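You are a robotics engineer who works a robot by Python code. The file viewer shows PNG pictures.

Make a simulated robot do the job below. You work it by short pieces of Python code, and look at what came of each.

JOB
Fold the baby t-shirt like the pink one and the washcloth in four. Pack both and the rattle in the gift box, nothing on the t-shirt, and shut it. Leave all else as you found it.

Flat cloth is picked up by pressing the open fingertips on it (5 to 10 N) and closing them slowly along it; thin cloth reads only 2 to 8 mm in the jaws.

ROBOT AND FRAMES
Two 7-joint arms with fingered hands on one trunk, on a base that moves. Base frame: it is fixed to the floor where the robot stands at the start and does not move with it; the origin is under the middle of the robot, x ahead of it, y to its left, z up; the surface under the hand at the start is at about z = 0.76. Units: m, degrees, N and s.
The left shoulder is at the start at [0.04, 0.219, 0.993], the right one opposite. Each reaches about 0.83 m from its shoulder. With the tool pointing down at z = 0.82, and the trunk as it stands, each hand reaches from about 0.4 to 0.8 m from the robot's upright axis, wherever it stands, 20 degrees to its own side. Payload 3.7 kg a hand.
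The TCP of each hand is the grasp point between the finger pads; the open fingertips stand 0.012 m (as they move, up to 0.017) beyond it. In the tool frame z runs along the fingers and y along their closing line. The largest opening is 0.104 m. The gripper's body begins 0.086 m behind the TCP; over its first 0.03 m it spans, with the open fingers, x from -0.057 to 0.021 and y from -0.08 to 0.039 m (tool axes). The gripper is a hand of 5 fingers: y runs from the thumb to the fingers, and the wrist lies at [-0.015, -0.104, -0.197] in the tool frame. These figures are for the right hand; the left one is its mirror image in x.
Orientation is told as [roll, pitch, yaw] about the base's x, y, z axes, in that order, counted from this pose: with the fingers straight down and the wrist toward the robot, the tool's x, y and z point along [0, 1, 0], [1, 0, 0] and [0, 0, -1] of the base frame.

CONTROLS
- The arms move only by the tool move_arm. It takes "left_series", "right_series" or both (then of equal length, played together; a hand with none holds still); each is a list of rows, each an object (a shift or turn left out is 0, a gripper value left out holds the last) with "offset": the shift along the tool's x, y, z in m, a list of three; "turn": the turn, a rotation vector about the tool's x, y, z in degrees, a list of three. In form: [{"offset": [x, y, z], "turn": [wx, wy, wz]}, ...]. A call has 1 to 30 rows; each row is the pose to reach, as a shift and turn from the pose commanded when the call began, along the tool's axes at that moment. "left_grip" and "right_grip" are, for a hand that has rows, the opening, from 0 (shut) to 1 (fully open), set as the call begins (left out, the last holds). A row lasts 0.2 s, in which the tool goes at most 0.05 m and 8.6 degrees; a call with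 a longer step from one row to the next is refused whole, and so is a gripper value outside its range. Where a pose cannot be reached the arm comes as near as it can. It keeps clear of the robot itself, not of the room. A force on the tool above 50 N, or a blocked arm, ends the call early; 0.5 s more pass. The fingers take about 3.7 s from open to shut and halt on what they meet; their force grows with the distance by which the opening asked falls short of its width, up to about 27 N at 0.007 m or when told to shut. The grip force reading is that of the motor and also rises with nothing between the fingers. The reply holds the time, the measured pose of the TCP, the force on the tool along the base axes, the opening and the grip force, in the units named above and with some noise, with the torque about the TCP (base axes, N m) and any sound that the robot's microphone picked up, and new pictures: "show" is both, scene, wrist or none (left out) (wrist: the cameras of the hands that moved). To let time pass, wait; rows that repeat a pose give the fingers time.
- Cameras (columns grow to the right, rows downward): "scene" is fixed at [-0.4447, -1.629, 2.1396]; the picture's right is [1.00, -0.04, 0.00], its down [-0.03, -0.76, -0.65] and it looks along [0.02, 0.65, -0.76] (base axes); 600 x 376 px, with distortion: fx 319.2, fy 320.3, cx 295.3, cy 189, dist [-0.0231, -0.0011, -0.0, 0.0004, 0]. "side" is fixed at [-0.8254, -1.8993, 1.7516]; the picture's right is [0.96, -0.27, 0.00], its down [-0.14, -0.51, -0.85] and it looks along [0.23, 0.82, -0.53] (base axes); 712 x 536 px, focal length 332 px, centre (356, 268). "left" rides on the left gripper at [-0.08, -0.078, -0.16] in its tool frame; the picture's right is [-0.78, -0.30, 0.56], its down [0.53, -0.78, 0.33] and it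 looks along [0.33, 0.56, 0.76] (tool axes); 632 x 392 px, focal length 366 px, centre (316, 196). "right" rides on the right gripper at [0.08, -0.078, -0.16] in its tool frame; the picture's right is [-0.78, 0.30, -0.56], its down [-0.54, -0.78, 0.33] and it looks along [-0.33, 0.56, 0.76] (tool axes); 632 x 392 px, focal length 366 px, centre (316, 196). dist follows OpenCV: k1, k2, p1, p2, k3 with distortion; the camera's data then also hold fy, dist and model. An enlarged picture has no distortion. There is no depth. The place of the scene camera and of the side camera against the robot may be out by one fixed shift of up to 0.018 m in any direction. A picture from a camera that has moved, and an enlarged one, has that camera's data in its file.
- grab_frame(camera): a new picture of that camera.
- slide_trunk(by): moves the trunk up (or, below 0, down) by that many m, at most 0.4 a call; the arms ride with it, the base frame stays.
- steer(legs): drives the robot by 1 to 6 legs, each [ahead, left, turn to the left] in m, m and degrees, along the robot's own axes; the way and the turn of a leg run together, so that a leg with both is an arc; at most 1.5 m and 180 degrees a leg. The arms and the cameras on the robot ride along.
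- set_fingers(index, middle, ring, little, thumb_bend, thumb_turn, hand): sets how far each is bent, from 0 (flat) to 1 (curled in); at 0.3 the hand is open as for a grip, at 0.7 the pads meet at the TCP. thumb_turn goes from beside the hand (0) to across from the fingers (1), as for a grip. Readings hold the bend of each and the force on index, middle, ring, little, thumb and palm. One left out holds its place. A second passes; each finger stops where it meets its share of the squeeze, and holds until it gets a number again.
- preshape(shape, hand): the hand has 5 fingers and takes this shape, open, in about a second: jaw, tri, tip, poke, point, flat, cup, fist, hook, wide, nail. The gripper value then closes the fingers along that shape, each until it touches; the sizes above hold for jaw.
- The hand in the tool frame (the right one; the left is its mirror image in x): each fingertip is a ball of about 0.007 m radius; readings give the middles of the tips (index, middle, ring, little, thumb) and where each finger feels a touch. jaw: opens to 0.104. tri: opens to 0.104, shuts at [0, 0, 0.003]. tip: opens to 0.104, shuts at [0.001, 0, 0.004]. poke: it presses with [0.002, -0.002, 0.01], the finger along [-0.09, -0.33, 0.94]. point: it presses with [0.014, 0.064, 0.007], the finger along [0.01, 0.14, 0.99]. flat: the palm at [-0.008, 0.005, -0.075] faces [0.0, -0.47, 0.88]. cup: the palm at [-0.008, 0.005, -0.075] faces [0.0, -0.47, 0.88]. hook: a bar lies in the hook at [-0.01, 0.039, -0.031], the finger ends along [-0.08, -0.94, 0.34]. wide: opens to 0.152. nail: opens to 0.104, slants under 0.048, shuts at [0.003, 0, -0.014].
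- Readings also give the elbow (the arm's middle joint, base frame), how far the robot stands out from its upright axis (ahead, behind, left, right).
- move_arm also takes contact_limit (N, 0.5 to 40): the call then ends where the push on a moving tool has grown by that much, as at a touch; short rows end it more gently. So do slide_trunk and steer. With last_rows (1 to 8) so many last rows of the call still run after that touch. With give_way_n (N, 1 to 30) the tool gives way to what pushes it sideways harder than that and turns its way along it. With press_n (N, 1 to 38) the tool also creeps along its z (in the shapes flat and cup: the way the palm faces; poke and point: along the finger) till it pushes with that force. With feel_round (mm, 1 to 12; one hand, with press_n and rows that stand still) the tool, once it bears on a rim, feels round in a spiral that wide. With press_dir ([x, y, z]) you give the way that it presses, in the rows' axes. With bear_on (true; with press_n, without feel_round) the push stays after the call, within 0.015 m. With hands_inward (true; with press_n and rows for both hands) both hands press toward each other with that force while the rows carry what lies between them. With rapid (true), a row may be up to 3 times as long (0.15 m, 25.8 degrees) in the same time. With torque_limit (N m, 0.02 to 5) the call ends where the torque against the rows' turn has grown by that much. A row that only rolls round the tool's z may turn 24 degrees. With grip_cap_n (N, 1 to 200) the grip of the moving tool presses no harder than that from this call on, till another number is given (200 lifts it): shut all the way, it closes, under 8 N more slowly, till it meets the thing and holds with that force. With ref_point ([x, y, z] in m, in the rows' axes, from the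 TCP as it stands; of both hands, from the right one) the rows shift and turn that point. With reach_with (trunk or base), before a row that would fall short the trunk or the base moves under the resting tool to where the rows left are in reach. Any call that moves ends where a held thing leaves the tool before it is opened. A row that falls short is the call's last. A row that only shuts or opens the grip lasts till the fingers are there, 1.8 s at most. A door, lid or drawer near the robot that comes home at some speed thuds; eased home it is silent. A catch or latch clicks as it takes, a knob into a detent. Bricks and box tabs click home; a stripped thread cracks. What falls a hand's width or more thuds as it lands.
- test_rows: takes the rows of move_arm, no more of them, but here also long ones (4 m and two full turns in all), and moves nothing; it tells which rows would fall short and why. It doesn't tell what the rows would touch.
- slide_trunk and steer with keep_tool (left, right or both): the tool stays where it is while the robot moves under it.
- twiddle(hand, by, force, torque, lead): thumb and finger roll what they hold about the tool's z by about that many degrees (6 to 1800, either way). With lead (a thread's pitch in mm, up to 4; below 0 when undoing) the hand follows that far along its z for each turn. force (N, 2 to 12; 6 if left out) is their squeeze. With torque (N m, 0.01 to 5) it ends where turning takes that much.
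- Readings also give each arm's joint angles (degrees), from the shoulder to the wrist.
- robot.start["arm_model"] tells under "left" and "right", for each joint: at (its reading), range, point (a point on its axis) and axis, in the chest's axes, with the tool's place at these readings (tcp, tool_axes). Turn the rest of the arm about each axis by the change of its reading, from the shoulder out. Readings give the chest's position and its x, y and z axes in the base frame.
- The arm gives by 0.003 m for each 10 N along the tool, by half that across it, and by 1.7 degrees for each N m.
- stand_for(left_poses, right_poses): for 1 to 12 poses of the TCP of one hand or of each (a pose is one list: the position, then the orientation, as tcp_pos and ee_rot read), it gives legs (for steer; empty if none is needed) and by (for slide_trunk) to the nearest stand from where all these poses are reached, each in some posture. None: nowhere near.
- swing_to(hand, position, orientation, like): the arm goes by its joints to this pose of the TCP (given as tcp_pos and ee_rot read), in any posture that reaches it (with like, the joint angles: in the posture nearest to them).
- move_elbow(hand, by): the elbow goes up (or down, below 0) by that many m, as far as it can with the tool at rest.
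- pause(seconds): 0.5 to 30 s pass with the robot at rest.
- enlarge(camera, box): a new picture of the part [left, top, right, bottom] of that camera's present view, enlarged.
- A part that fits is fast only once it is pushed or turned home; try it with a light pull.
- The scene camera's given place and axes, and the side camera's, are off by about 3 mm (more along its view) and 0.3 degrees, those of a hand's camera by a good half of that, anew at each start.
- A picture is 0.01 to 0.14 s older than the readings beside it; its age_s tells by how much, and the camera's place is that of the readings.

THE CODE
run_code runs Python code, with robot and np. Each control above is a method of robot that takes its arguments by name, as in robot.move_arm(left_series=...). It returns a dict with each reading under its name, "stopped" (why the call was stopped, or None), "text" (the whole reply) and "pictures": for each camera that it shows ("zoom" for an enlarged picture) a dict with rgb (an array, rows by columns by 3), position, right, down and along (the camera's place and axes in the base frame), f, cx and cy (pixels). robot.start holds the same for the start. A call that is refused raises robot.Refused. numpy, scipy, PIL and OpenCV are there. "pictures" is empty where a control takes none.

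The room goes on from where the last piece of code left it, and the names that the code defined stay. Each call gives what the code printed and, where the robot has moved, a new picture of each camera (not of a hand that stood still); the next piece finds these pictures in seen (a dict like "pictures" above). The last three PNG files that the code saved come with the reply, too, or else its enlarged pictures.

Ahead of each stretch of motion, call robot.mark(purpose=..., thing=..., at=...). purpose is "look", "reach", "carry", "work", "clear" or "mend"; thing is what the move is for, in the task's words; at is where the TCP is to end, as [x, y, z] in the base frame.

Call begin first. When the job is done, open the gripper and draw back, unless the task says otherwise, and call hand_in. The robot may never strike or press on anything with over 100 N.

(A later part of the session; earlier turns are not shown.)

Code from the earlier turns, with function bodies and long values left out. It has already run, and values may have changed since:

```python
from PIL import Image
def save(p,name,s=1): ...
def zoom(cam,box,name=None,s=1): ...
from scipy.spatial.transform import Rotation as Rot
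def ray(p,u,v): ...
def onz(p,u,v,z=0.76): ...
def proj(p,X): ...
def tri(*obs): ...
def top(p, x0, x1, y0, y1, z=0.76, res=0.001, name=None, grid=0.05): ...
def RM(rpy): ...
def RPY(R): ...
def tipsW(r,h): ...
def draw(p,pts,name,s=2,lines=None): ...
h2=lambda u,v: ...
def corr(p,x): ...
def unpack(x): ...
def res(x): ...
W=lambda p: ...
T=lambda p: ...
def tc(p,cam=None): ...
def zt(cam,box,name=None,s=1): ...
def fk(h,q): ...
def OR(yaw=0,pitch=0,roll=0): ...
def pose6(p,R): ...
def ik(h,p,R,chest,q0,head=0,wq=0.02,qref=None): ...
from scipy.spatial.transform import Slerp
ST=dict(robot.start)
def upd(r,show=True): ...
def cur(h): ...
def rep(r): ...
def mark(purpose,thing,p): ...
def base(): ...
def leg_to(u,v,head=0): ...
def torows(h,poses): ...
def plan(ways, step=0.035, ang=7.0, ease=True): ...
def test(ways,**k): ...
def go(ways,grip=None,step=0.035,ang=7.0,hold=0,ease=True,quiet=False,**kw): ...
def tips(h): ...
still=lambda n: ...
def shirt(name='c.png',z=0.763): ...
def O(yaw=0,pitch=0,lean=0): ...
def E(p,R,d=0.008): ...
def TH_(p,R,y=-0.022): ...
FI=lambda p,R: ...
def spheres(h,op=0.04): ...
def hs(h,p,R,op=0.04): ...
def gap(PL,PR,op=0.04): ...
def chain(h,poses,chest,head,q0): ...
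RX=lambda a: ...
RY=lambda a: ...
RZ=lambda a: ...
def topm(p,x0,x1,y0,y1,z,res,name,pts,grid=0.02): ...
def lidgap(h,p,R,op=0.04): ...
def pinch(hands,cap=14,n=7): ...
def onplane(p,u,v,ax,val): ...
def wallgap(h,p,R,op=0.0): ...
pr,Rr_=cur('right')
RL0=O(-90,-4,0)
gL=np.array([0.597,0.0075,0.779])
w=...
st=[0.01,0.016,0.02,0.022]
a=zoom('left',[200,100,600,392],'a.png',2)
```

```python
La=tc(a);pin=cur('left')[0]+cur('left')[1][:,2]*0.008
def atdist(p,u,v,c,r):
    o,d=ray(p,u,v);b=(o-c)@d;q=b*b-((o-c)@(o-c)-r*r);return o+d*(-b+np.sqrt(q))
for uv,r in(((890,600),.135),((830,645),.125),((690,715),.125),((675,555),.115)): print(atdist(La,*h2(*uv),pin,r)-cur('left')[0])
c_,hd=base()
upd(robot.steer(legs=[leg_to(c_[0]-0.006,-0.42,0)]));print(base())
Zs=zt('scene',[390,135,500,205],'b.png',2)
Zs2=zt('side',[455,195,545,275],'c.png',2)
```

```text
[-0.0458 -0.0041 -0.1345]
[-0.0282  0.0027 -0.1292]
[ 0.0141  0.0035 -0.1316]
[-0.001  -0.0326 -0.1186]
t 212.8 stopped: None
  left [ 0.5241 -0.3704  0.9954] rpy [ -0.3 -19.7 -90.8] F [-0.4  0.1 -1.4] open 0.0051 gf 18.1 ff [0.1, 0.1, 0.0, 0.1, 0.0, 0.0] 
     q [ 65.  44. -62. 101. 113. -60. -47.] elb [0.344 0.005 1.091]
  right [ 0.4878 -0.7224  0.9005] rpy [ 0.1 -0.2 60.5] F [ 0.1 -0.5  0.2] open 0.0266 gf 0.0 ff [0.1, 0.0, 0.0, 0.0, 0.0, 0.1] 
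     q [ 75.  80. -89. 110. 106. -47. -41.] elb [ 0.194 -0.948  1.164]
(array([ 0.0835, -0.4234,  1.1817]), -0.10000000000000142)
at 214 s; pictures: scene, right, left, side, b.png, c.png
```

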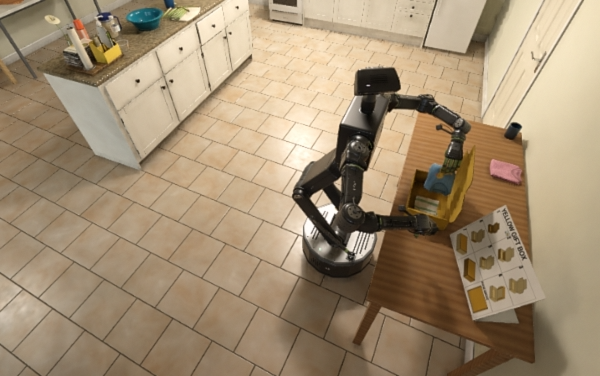

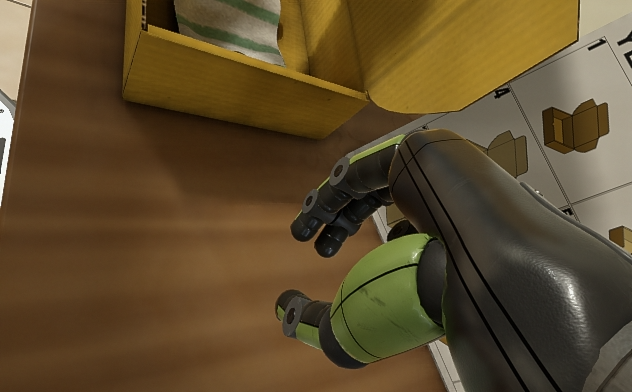

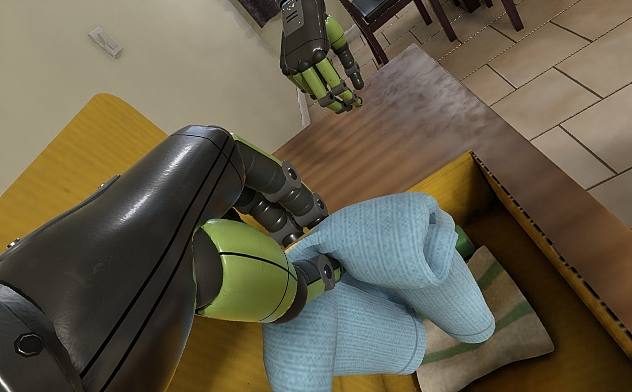

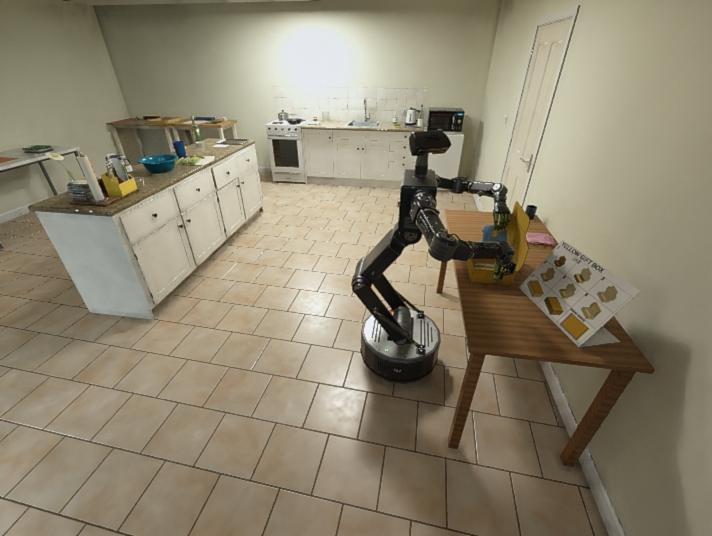

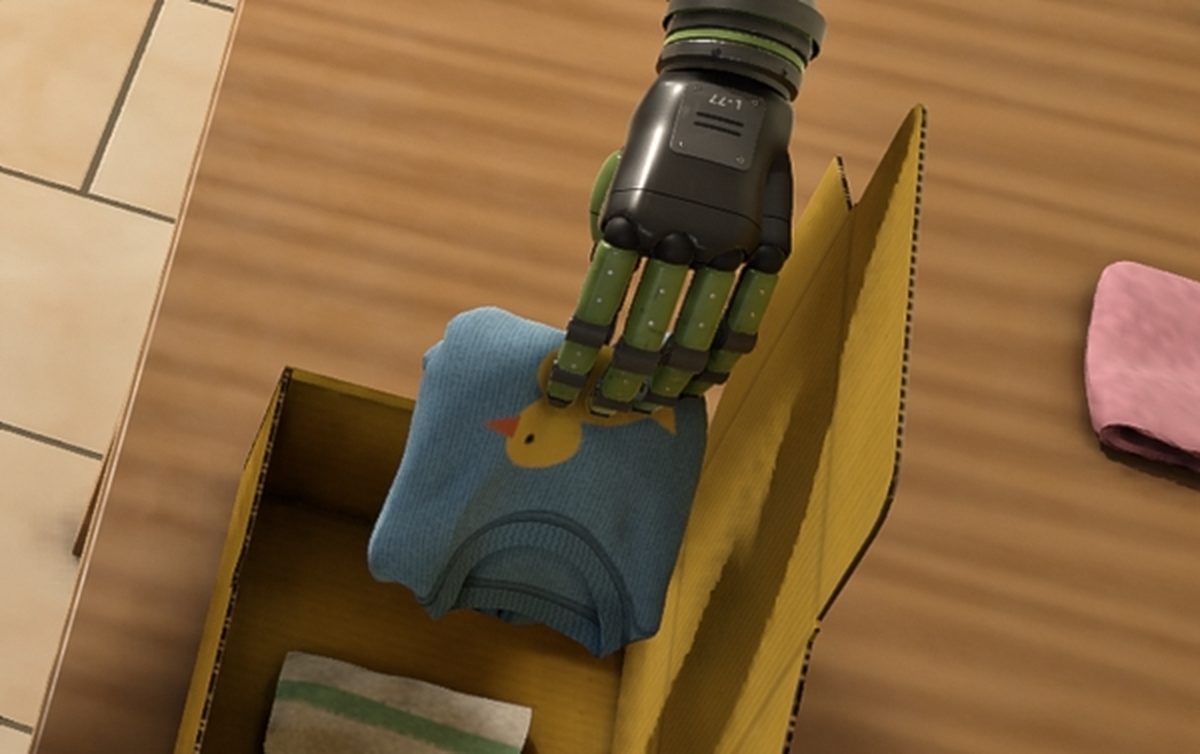

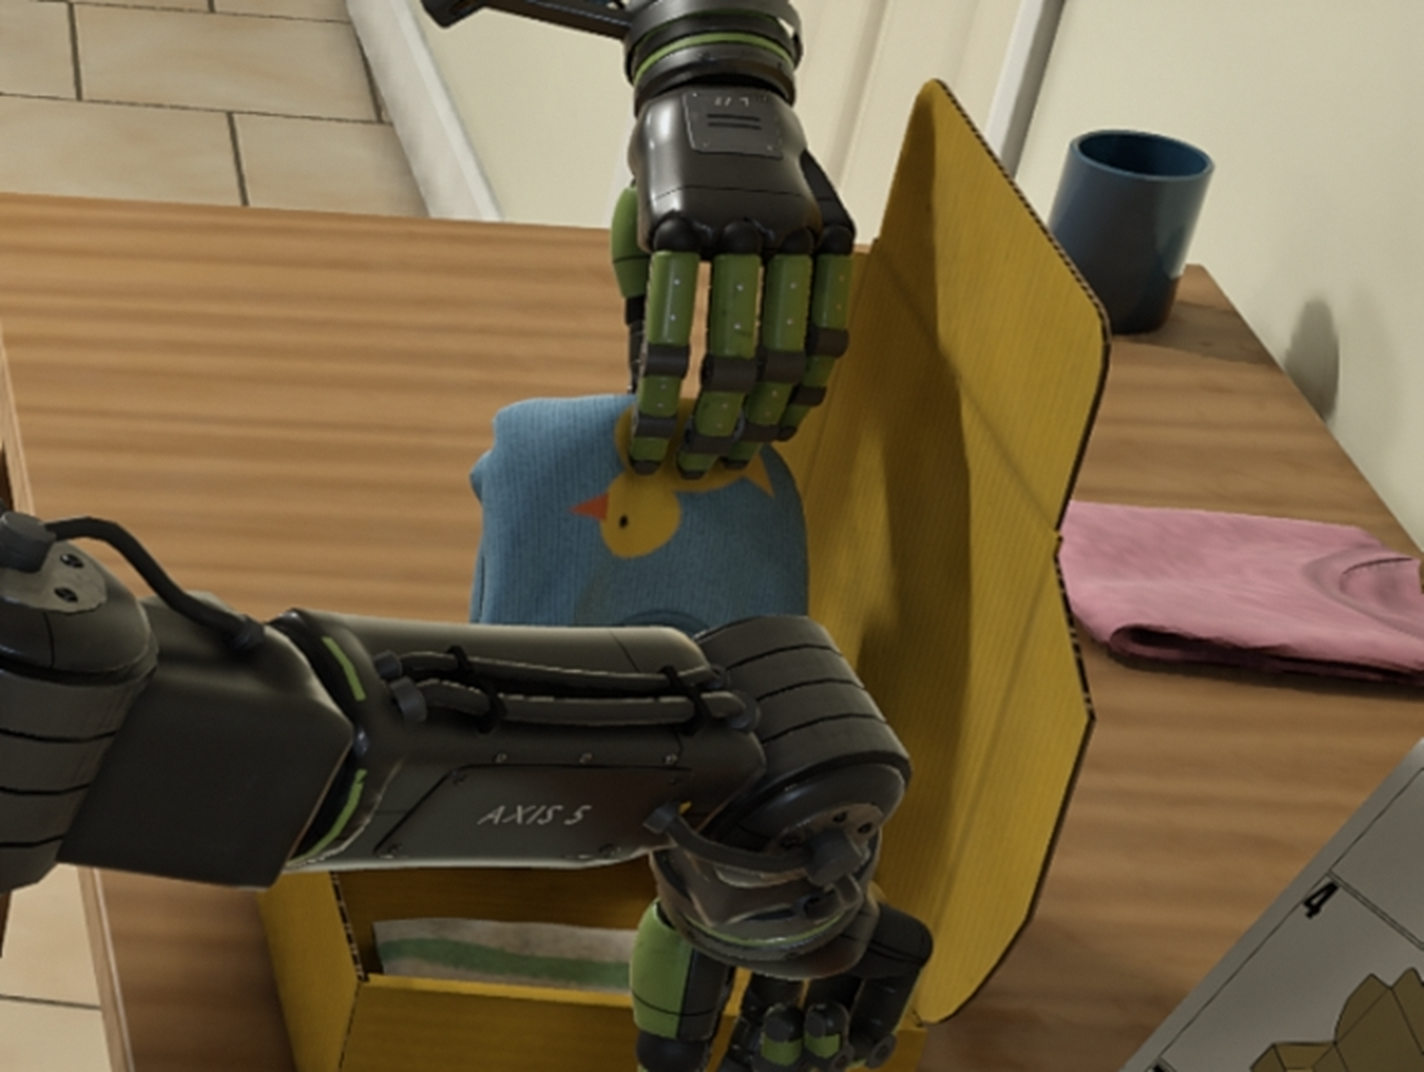

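```python
def FR(z,y):
    z=np.array(z,float);z/=np.linalg.norm(z);y=np.array(y,float);y-=z*(y@z);y/=np.linalg.norm(y);return np.stack([np.cross(y,z),y,z],1)
RWR=FR([0,1,0],[1,0,0]);RWL=FR([0,-1,0],[1,0,0])
u0=0.529;Rq=O(-90,-20)
pr,Rr_=cur('right');mid=Slerp([0,1],Rot.from_matrix([Rr_,RWR]))(0.5).as_matrix()
w={'left':[([u0,-0.47,1.0],Rq),([u0,-0.578,0.992],Rq)],'right':[([0.55,-0.76,0.94],mid),([0.605,-0.765,0.975],RWR)]}
P=plan(w,step=0.025);print([float(gap(a,b,0.03)[0]) for a,b in zip(P['left'],P['right'])],lidgap('left',*w['left'][-1]))
w2={'left':[([u0,-0.578,0.955],Rq),([u0,-0.535,0.918],Rq),([u0,-0.475,0.868],Rq),([u0,-0.445,0.848],O(-90,-17))]}
if test(w,step=0.025):
    go(w,step=0.025,quiet=True,grip={'right':0.35})
    if test(w2,step=0.014): go(w2,step=0.014)
Zs=zt('scene',[395,170,485,235],'b.png',2)
Zs2=zt('side',[455,225,535,295],'c.png',2)
```

```text
[0.275, 0.272, 0.268, 0.264, 0.26, 0.256, 0.251, 0.242, 0.231, 0.22, 0.209, 0.197, 0.186, 0.174, 0.157, 0.15] (0.015, 0.971)
16 rows: ['every row is in reach']
16 rows: ['every row is in reach']
t 221.3 stopped: None
  left [ 0.5281 -0.4437  0.8489] rpy [ -0.3 -17.1 -89.9] F [-0.2  1.7 -0.1] open 0.0051 gf 17.6 ff [0.0, 0.0, 0.1, 0.0, 0.0, 0.0] 
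     q [ 55.  31. -72.  89. 100. -48. -52.] elb [ 0.358 -0.055  1.028]
  right [ 0.6059 -0.7635  0.9734] rpy [89.9  0.   0.1] F [-0.4  0.2  0.7] open 0.0366 gf 0.0 ff [0.0, 0.1, 0.0, 0.1, 0.0, 0.1] 
     q [ 30.  58. -36.  62. 164. -61. -16.] elb [ 0.221 -0.903  1.037]
  > left joints allow a turn about the tool's z of: [140.0, -140.0]
at 222 s; pictures: scene, right, left, side, b.png, c.png
```

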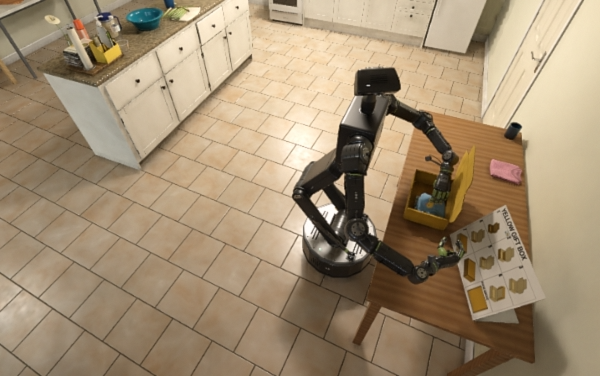

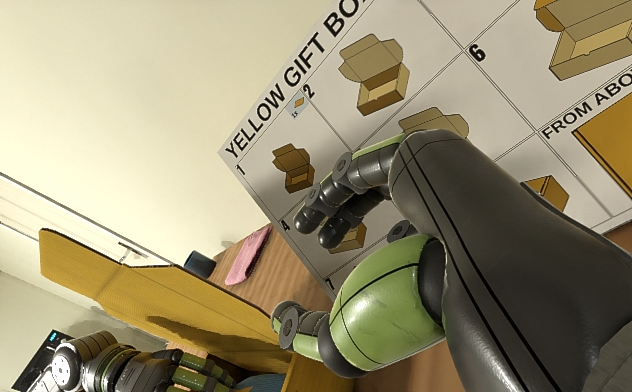

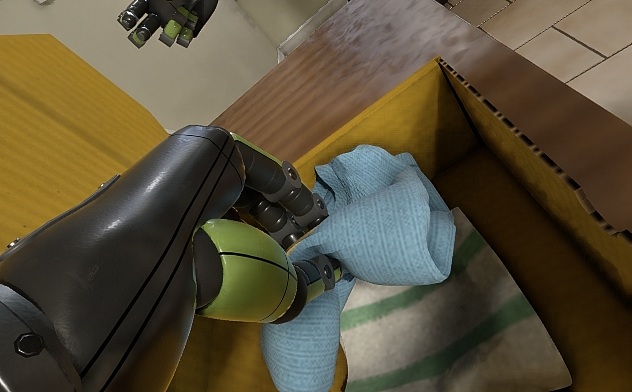

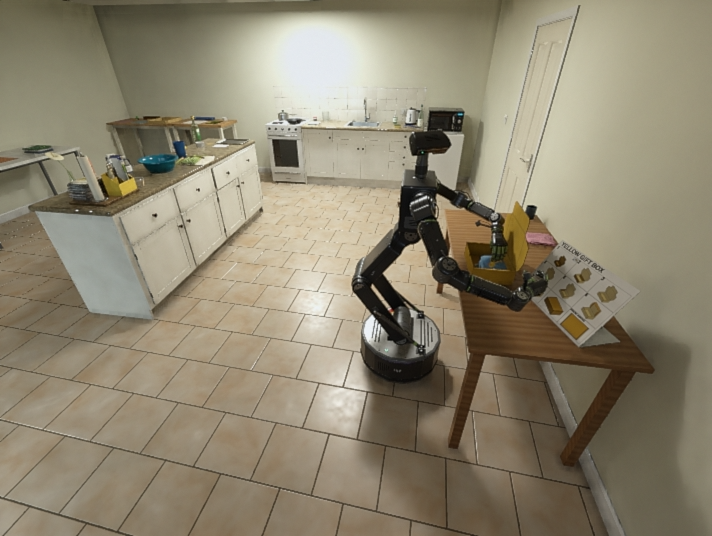

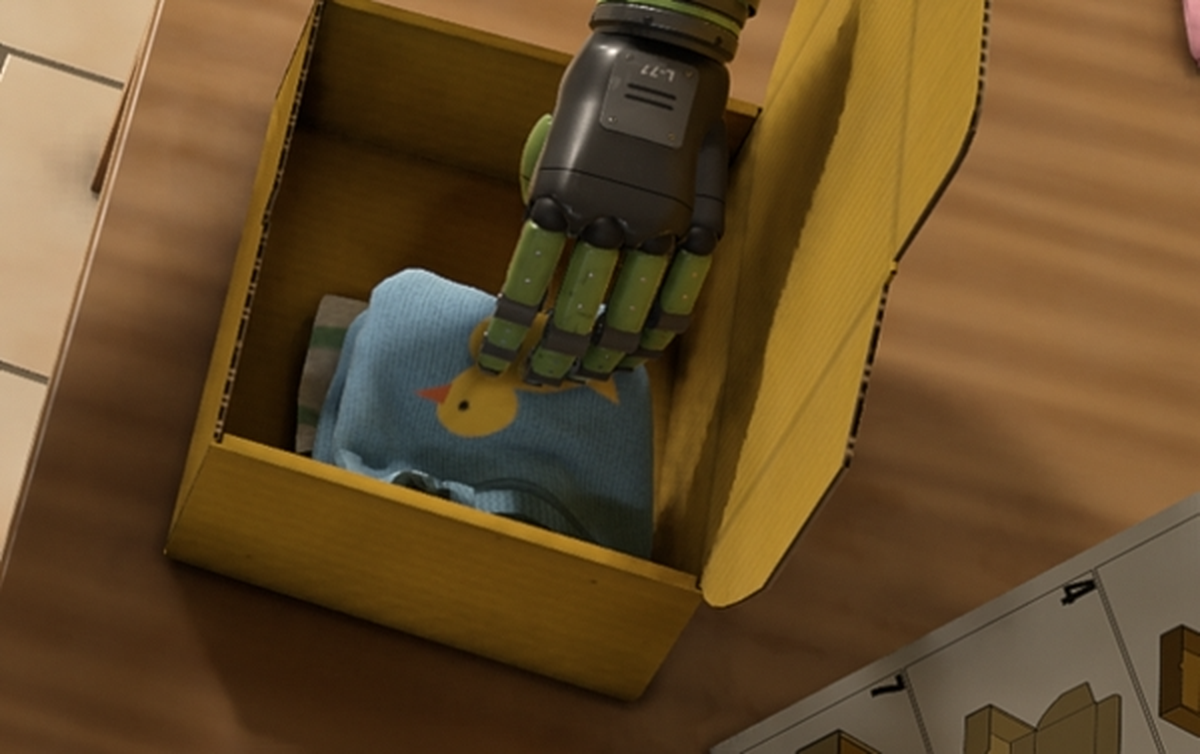

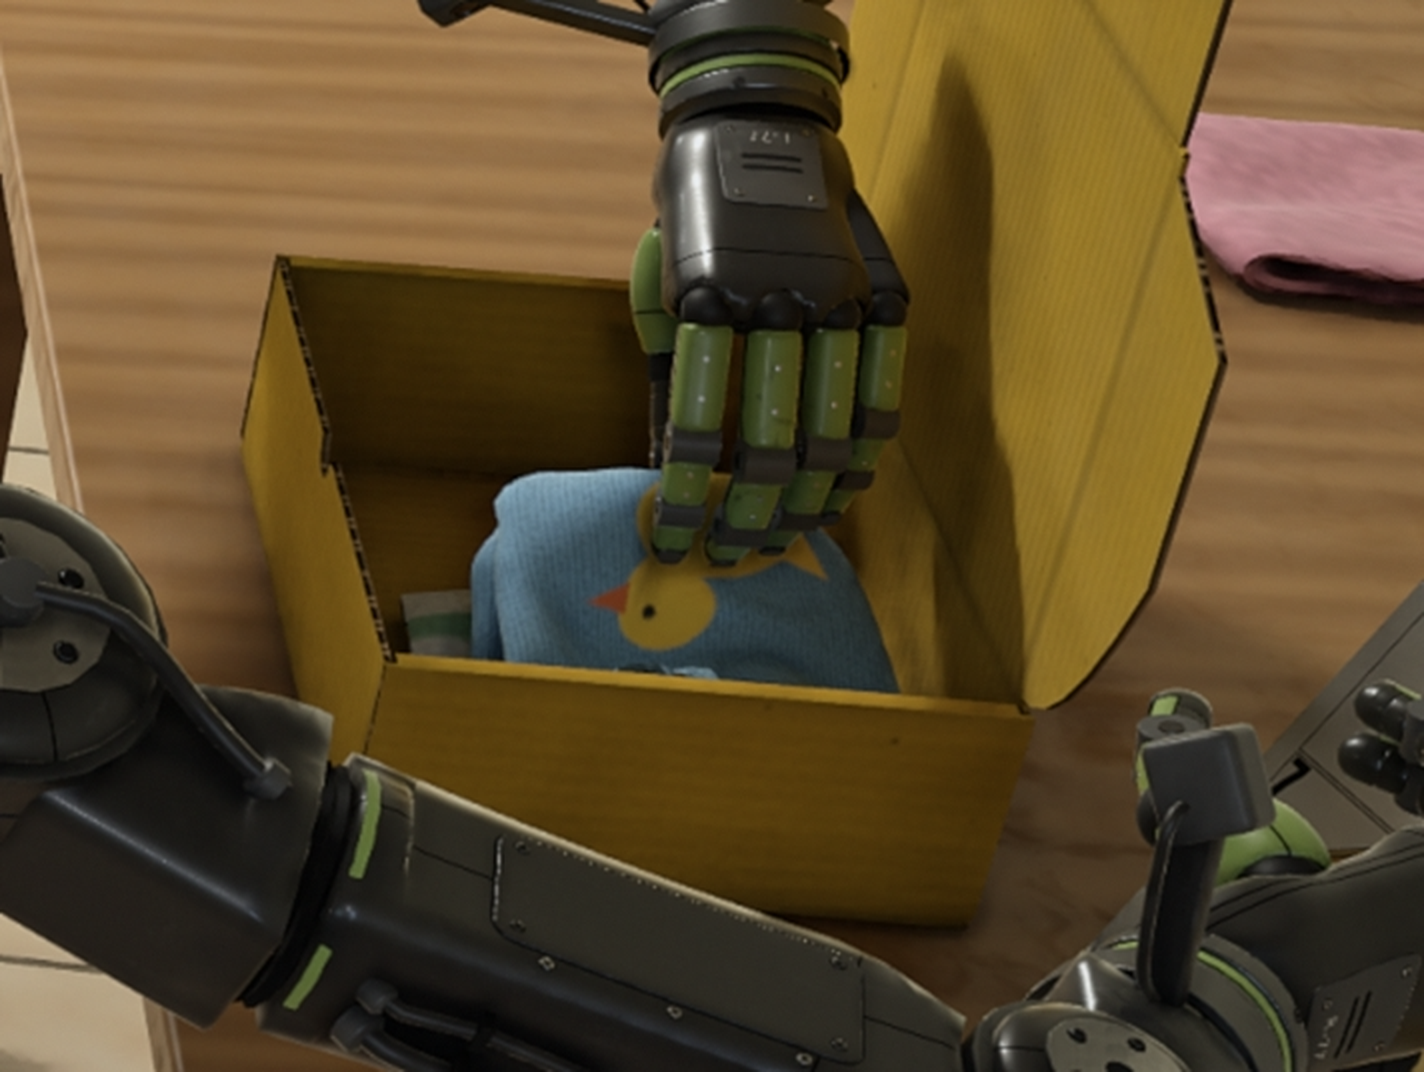

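```python
print(cur('left'), cur('right'))
a=zt('scene',[395,170,485,235],'a.png',None) if False else None
```

```text
(array([ 0.5281, -0.4437,  0.8489]), array([[ 1.    ,  0.0017, -0.0047],
       [ 0.0002, -0.9558, -0.294 ],
       [-0.005 ,  0.294 , -0.9558]])) (array([ 0.6059, -0.7635,  0.9734]), array([[-0.    ,  1.    , -0.0017],
       [ 0.0017,  0.0017,  1.    ],
       [ 1.    ,  0.    , -0.0017]]))
at 222 s; pictures: none, as the robot has not moved
```

```python
a=zt('scene',[385,140,505,235],'a.png')
b=zt('side',[450,195,560,290],'b.png')
r=robot.grab_frame(camera='left'); pl=r['pictures']['left']; Image.fromarray(pl['rgb']).resize((1264,784)).save('c.png')
```

```text
at 222 s; pictures: a.png, b.png, c.png
```

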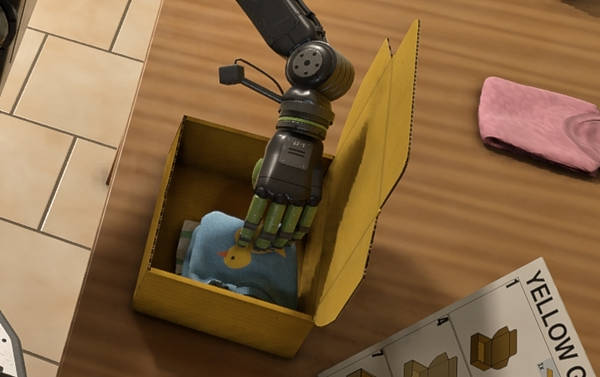

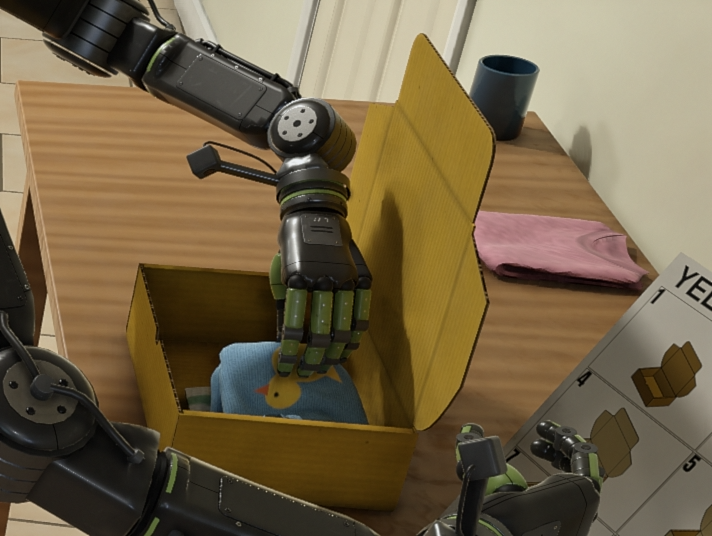

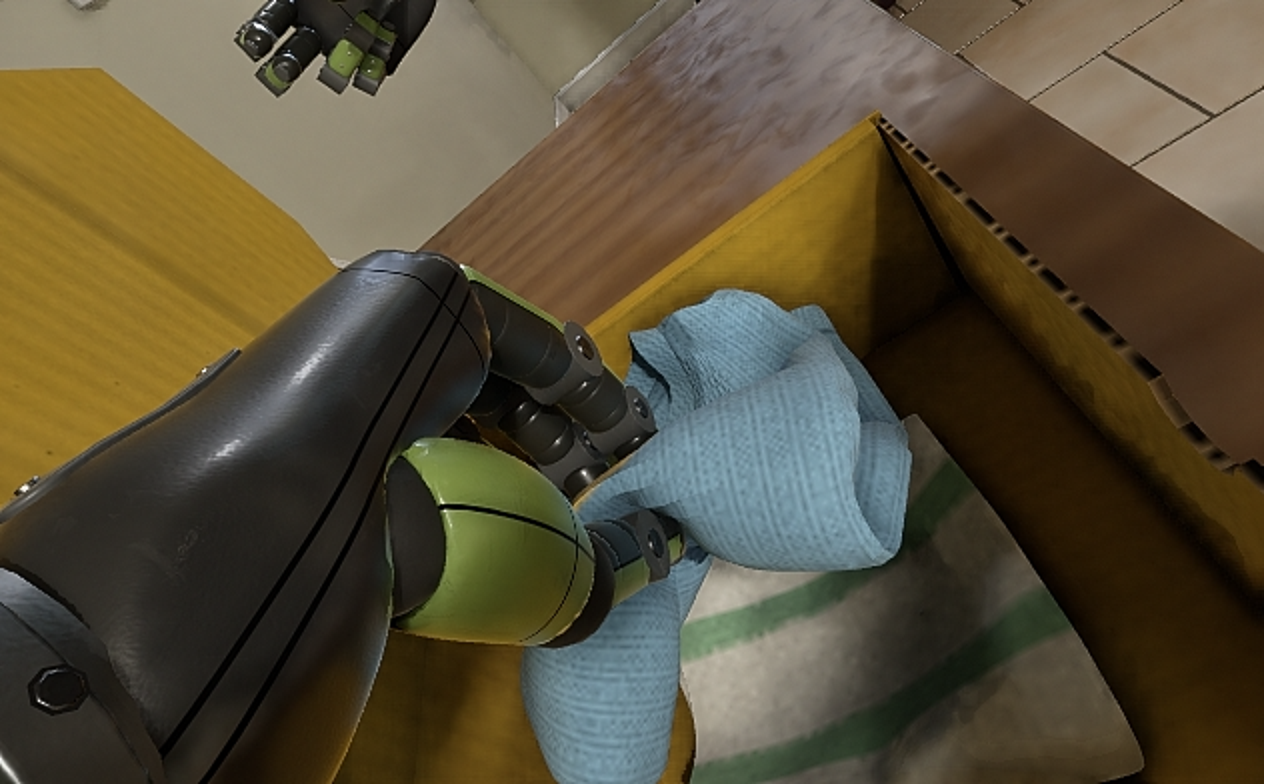

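```python
wl=[((0.529,-0.41,0.835),O(-90,-12)),((0.529,-0.365,0.812),O(-90,-5)),((0.529,-0.335,0.792),O(-90,0))]
for p,R in wl: print(wallgap('left',p,R,0.0), wallgap('left',p,R,0.05), lidgap('left',p,R,0.0))
print(test({'left':wl},step=0.02))
print(ST['left_opening'],ST['left_finger_force'],tips('left'))
```

```text
0.014 0.014 (0.015, 0.822)
0.014 0.014 (0.015, 0.799)
0.014 0.014 (0.015, 0.78)
8 rows: ['every row is in reach']
True
0.0051 17.6 [[ 0.5216 -0.46    0.8499]
 [ 0.5397 -0.4583  0.8477]
 [ 0.5557 -0.4513  0.8515]
 [ 0.5706 -0.4512  0.864 ]
 [ 0.5279 -0.4406  0.8461]]
at 222 s; pictures: scene, side
```

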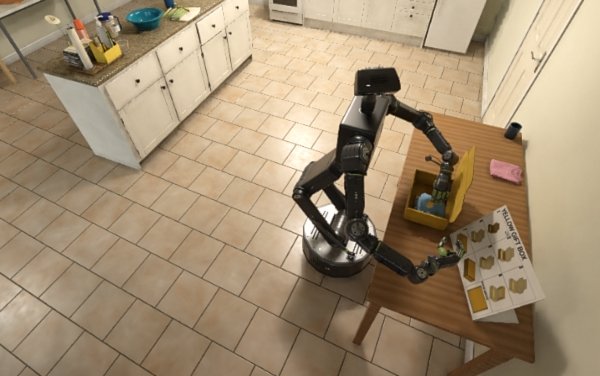

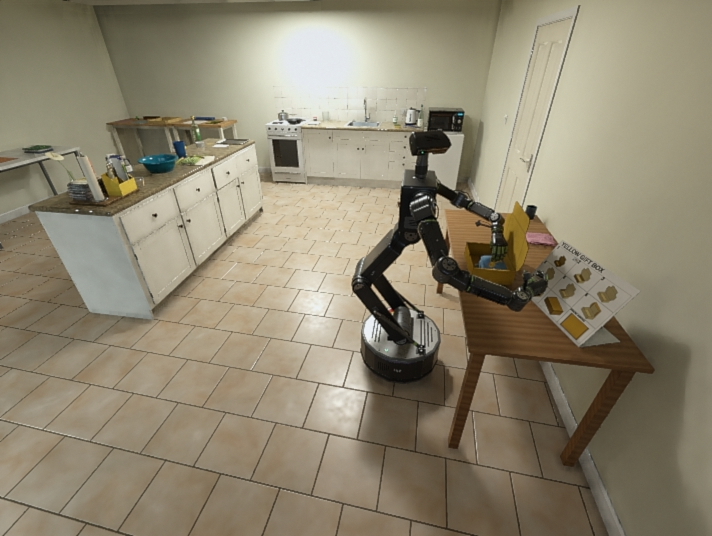

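```python
mark('carry','baby t-shirt',(0.529,-0.335,0.792))
wl=[((0.529,-0.41,0.838),O(-90,-12)),((0.529,-0.365,0.817),O(-90,-6)),((0.529,-0.340,0.800),O(-90,-2))]
r=go({'left':wl},step=0.016)
a=zt('scene',[395,170,485,235],'a.png')
b=zt('side',[455,225,535,295],'b.png')
r=robot.grab_frame(camera='left'); pl=tc(r['pictures']['left']); Image.fromarray(pl['rgb']).resize((1264,784)).save('c.png')
```

```text
t 223.8 stopped: None
  left [ 0.5282 -0.3397  0.8006] rpy [  0.   -1.8 -89.9] F [-0.2 -0.4  0.4] open 0.0051 gf 17.8 ff [0.1, 0.0, 0.0, 0.0, 0.1, 0.0] 
     q [ 57.  39. -77.  90.  94. -54. -52.] elb [ 0.342 -0.018  1.047]
  right [ 0.6057 -0.764   0.9736] rpy [89.9  0.   0.1] F [ 0.5 -0.3 -0.1] open 0.0366 gf 0.1 ff [0.0, 0.0, 0.0, 0.1, 0.0, 0.1] 
     q [ 30.  58. -35.  62. 164. -62. -16.] elb [ 0.221 -0.903  1.037]
  > left joints allow a turn about the tool's z of: [140.0, -140.0]
at 224 s; pictures: scene, left, side, a.png, b.png, c.png
```

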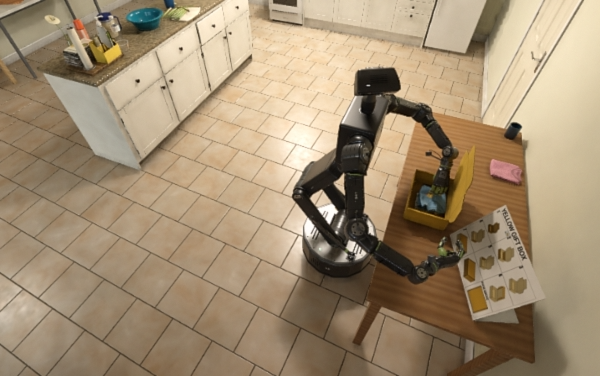

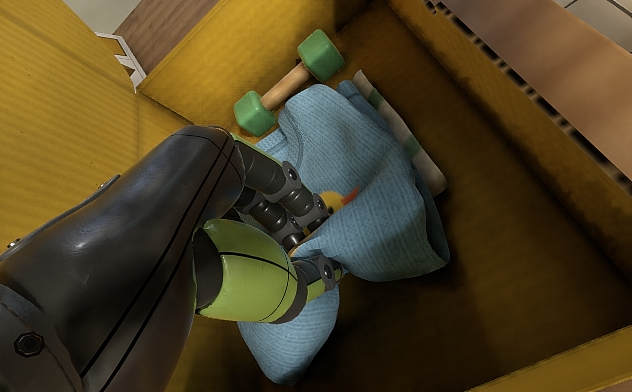

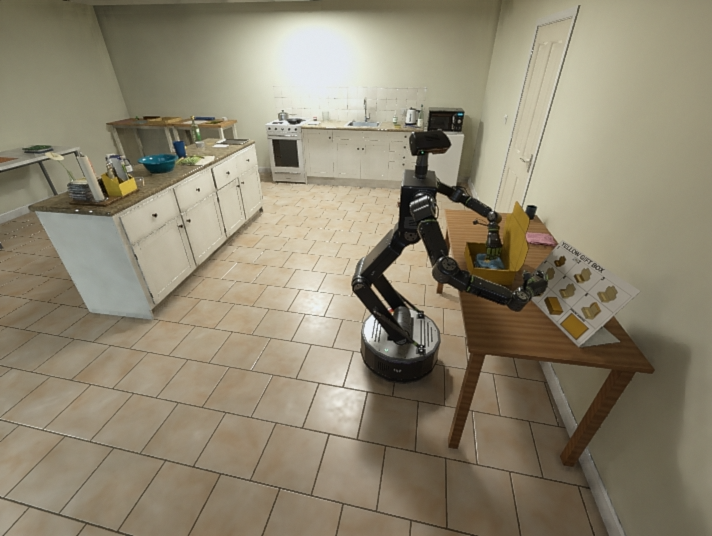

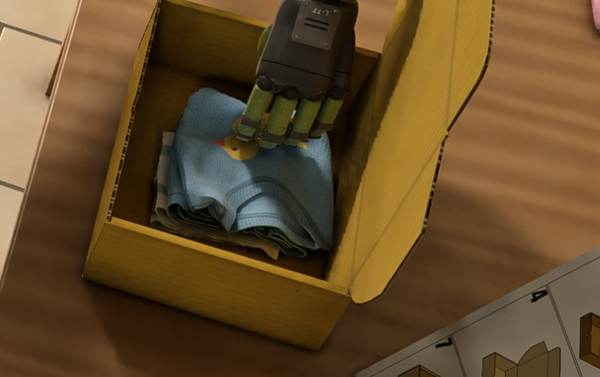

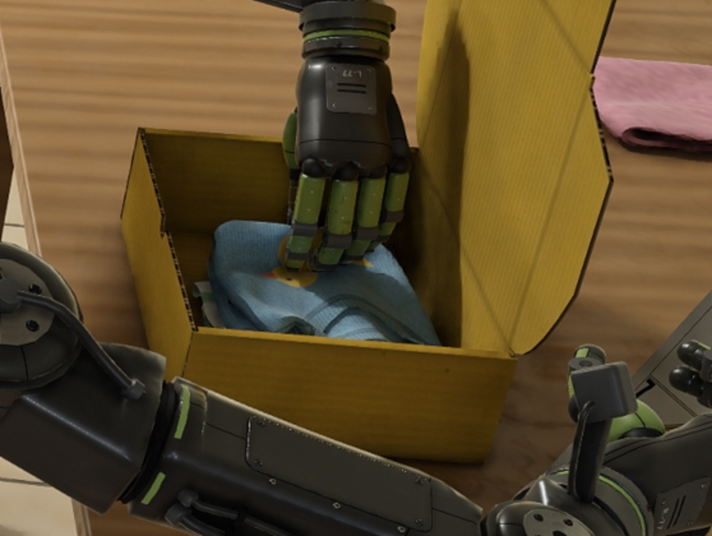

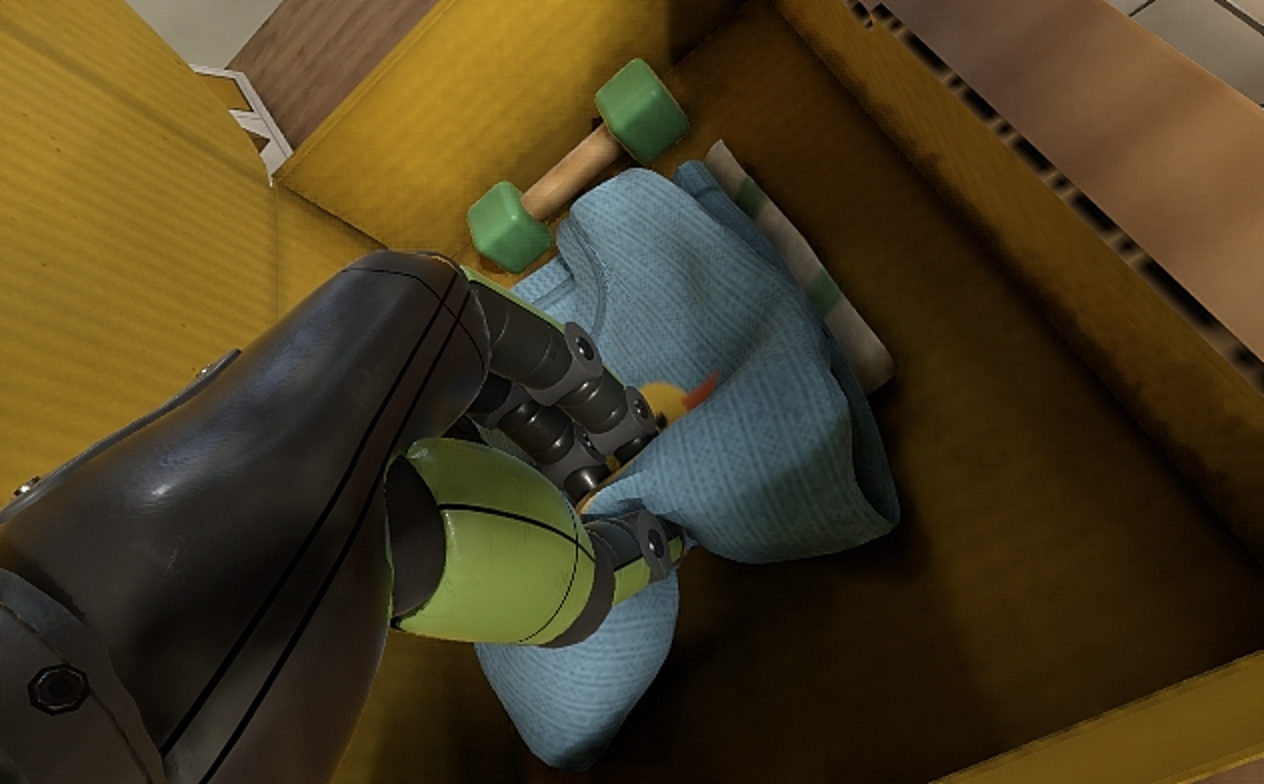

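```python
top(a,0.40,0.64,-0.57,-0.24,z=0.785,res=0.0004,name='a.png',grid=0.02)
top(pl,0.40,0.64,-0.57,-0.24,z=0.78,res=0.0004,name='b.png',grid=0.02)
c=zt('scene',[410,178,455,220],'c.png')
```

```text
at 224 s; pictures: a.png, b.png, c.png
```

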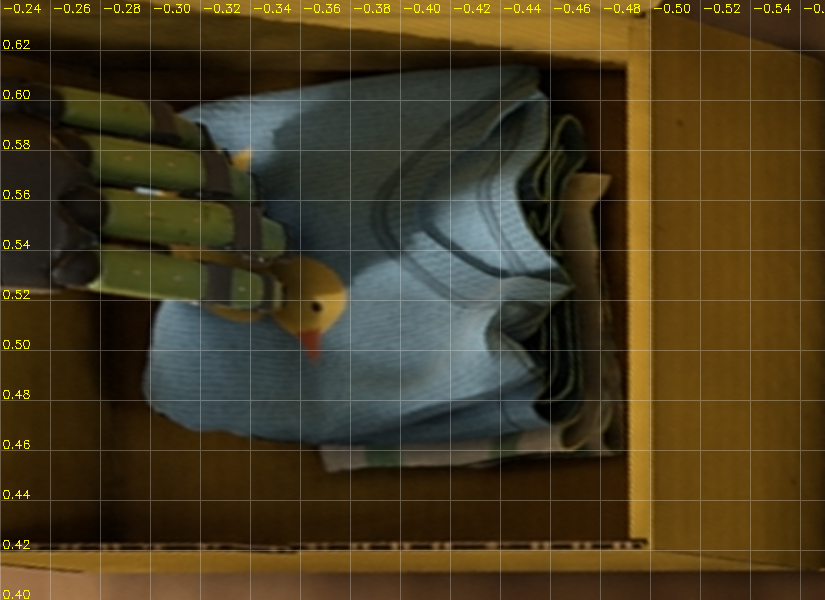

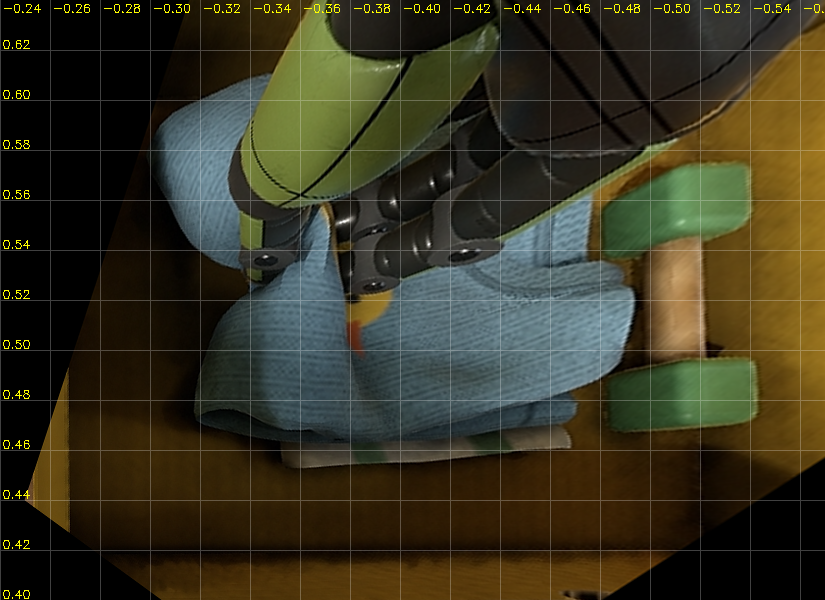

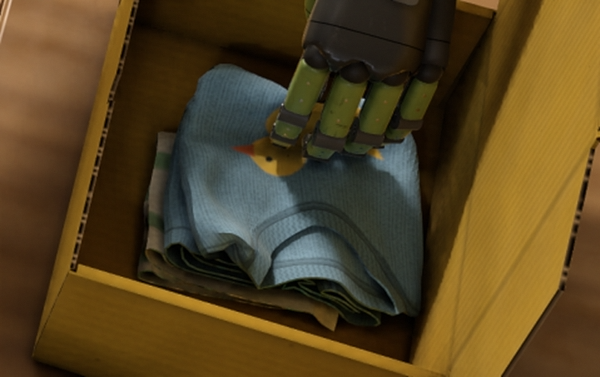

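```python
mark('carry','baby t-shirt',(0.526,-0.333,0.784))
r=go({'left':[((0.526,-0.333,0.784),O(-90,0))]},step=0.008)
print(wallgap('left',(0.526,-0.333,0.784),O(-90,0),0.055))
mark('clear','baby t-shirt',(0.526,-0.333,0.784))
r=go({'left':[((0.526,-0.331,0.785),O(-90,0))]},grip=0.5,hold=6)
a=zt('scene',[410,178,455,220],'a.png')
b=zt('side',[455,225,535,295],'b.png')
r=robot.grab_frame(camera='left'); pl=tc(r['pictures']['left']); Image.fromarray(pl['rgb']).resize((1264,784)).save('c.png')
```

```text
t 225.3 stopped: None
  left [ 0.526  -0.3341  0.7852] rpy [  0.2  -0.1 -90. ] F [ 1.1 -0.7  3.9] open 0.0052 gf 18.1 ff [0.0, 0.0, 0.0, 0.1, 0.1, 0.1] 
     q [ 56.  38. -78.  89.  93. -54. -52.] elb [ 0.341 -0.022  1.043]
  right [ 0.6055 -0.7641  0.9736] rpy [89.9  0.   0.1] F [ 0.3 -0.1 -0.3] open 0.0366 gf 0.1 ff [0.0, 0.1, 0.0, 0.0, 0.0, 0.0] 
     q [ 30.  58. -36.  62. 164. -62. -16.] elb [ 0.221 -0.903  1.037]
  > left joints allow a turn about the tool's z of: [140.0, -140.0]
0.017
t 227.3 stopped: None
  left [ 0.5255 -0.3315  0.7858] rpy [  0.1  -0.1 -90. ] F [-0.  -0.2  2.6] open 0.0535 gf 0.0 ff [0.0, 0.0, 0.1, 0.0, 0.0, 0.1] 
     q [ 56.  39. -78.  89.  93. -54. -52.] elb [ 0.336 -0.019  1.042]
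  right [ 0.6056 -0.764   0.9736] rpy [89.9  0.   0.1] F [ 0.4 -0.   0.1] open 0.0366 gf 0.0 ff [0.1, 0.0, 0.0, 0.0, 0.0, 0.0] 
     q [ 30.  58. -36.  62. 164. -62. -16.] elb [ 0.221 -0.903  1.037]
  > left_mean force: [0.31, 0.38, 2.24]
  > right_mean force: [-0.2, -0.01, 0.06]
  > left joints allow a turn about the tool's z of: [140.0, -140.0]
at 228 s; pictures: scene, left, side, a.png, b.png, c.png
```

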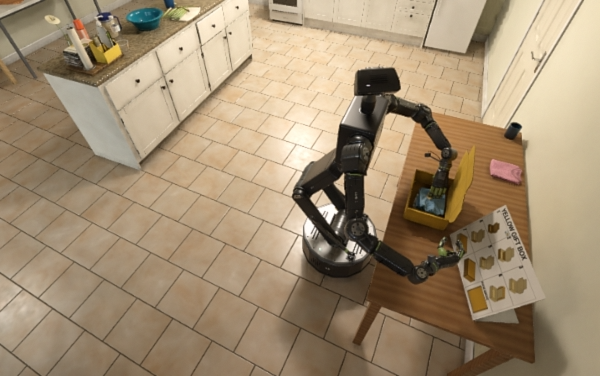

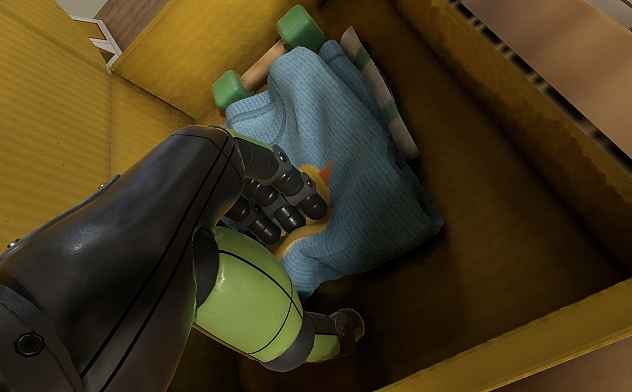

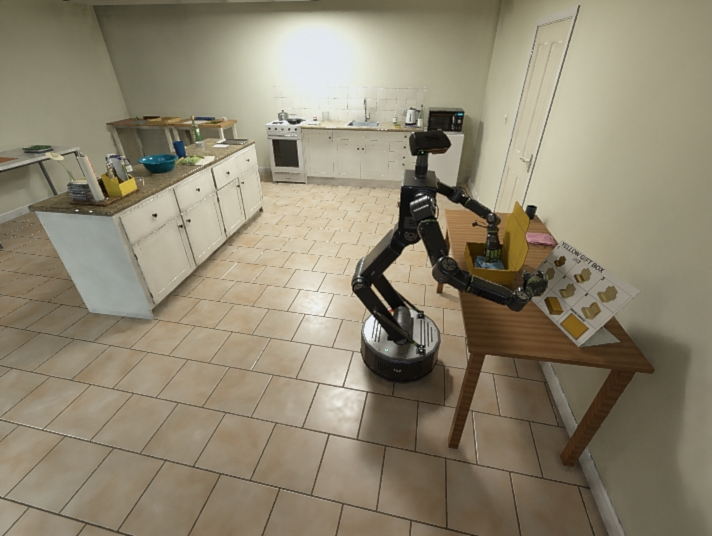

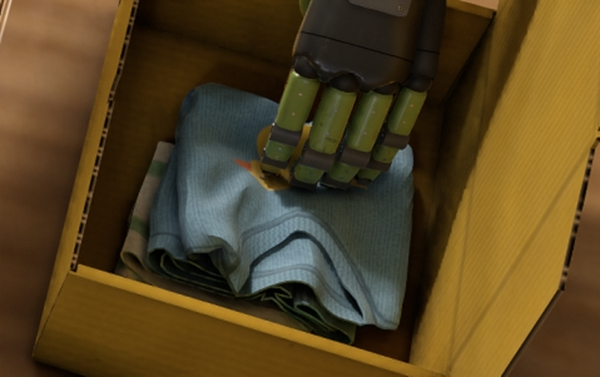

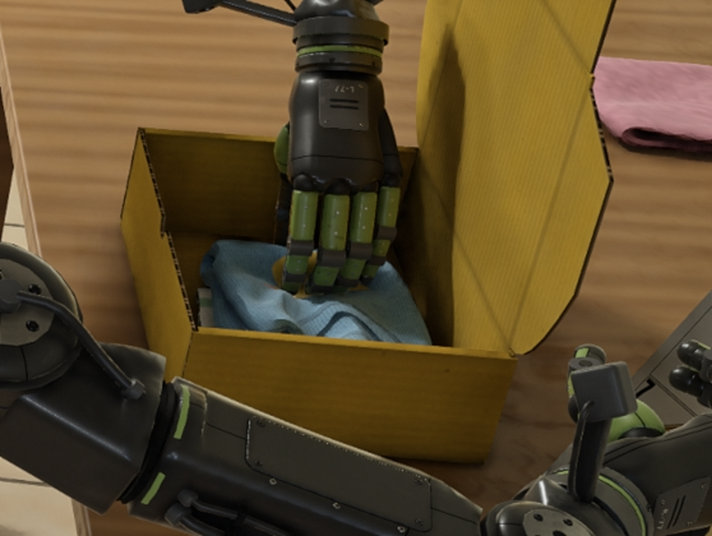

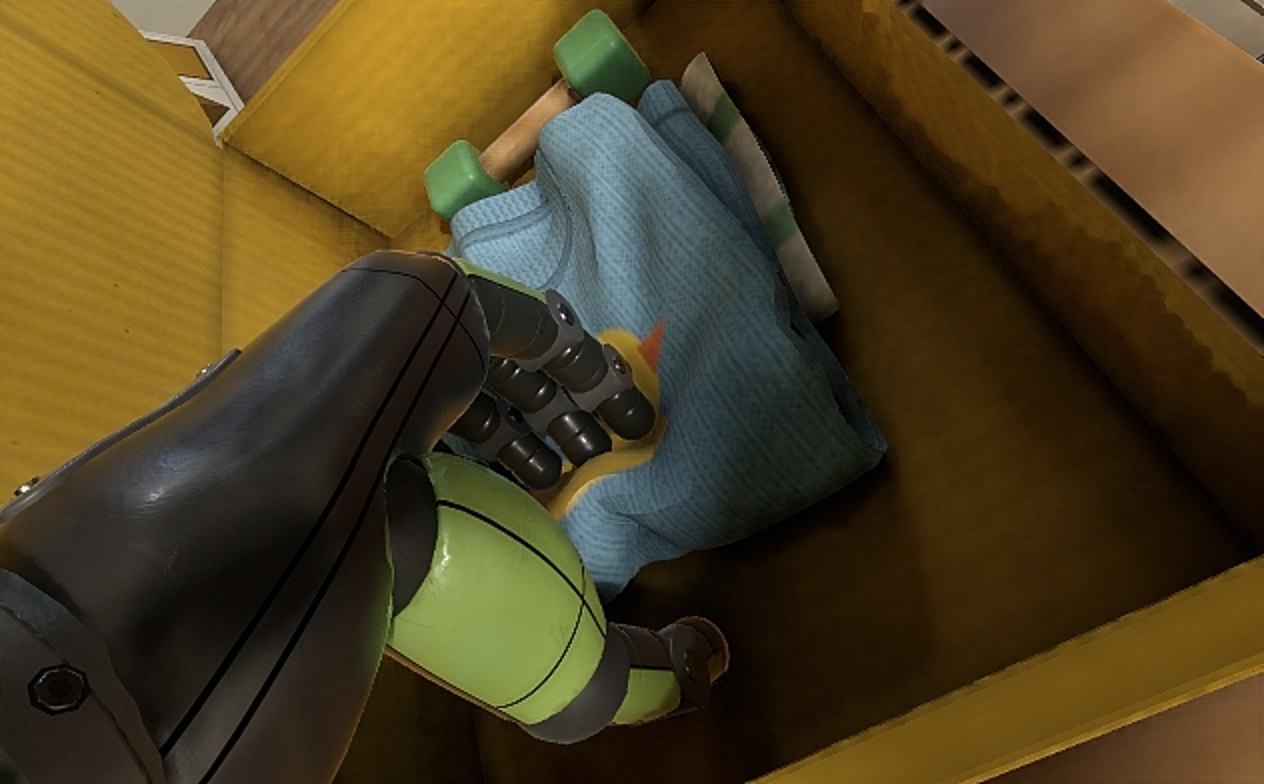

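```python
top(a,0.40,0.64,-0.57,-0.24,z=0.785,res=0.0004,name='a.png',grid=0.02)
top(pl,0.40,0.64,-0.57,-0.24,z=0.775,res=0.0004,name='b.png',grid=0.02)
print(tips('left'))
p,R=cur('left'); ft=tips('left')[:2].mean(0); loc=R.T@(ft-p)
for pit in (0,5,10):
    Rn=O(-90,pit); pn=ft+np.array([0,0.016,0])-Rn@loc
    print(pit,pn,wallgap('left',pn,Rn,0.054),test({'left':[(pn,Rn)]}))
```

```text
[[ 0.5197 -0.365   0.7817]
 [ 0.5364 -0.3662  0.782 ]
 [ 0.5528 -0.3664  0.7856]
 [ 0.5687 -0.3663  0.7979]
 [ 0.5255 -0.2978  0.7825]]
1 rows: ['every row is in reach']
0 [ 0.5255 -0.3155  0.7859] 0.001 True
1 rows: ['every row is in reach']
5 [ 0.5255 -0.3159  0.7888] 0.004 True
2 rows: ['every row is in reach']
10 [ 0.5255 -0.3167  0.7917] 0.008 True
at 228 s; pictures: scene, side, a.png, b.png
```

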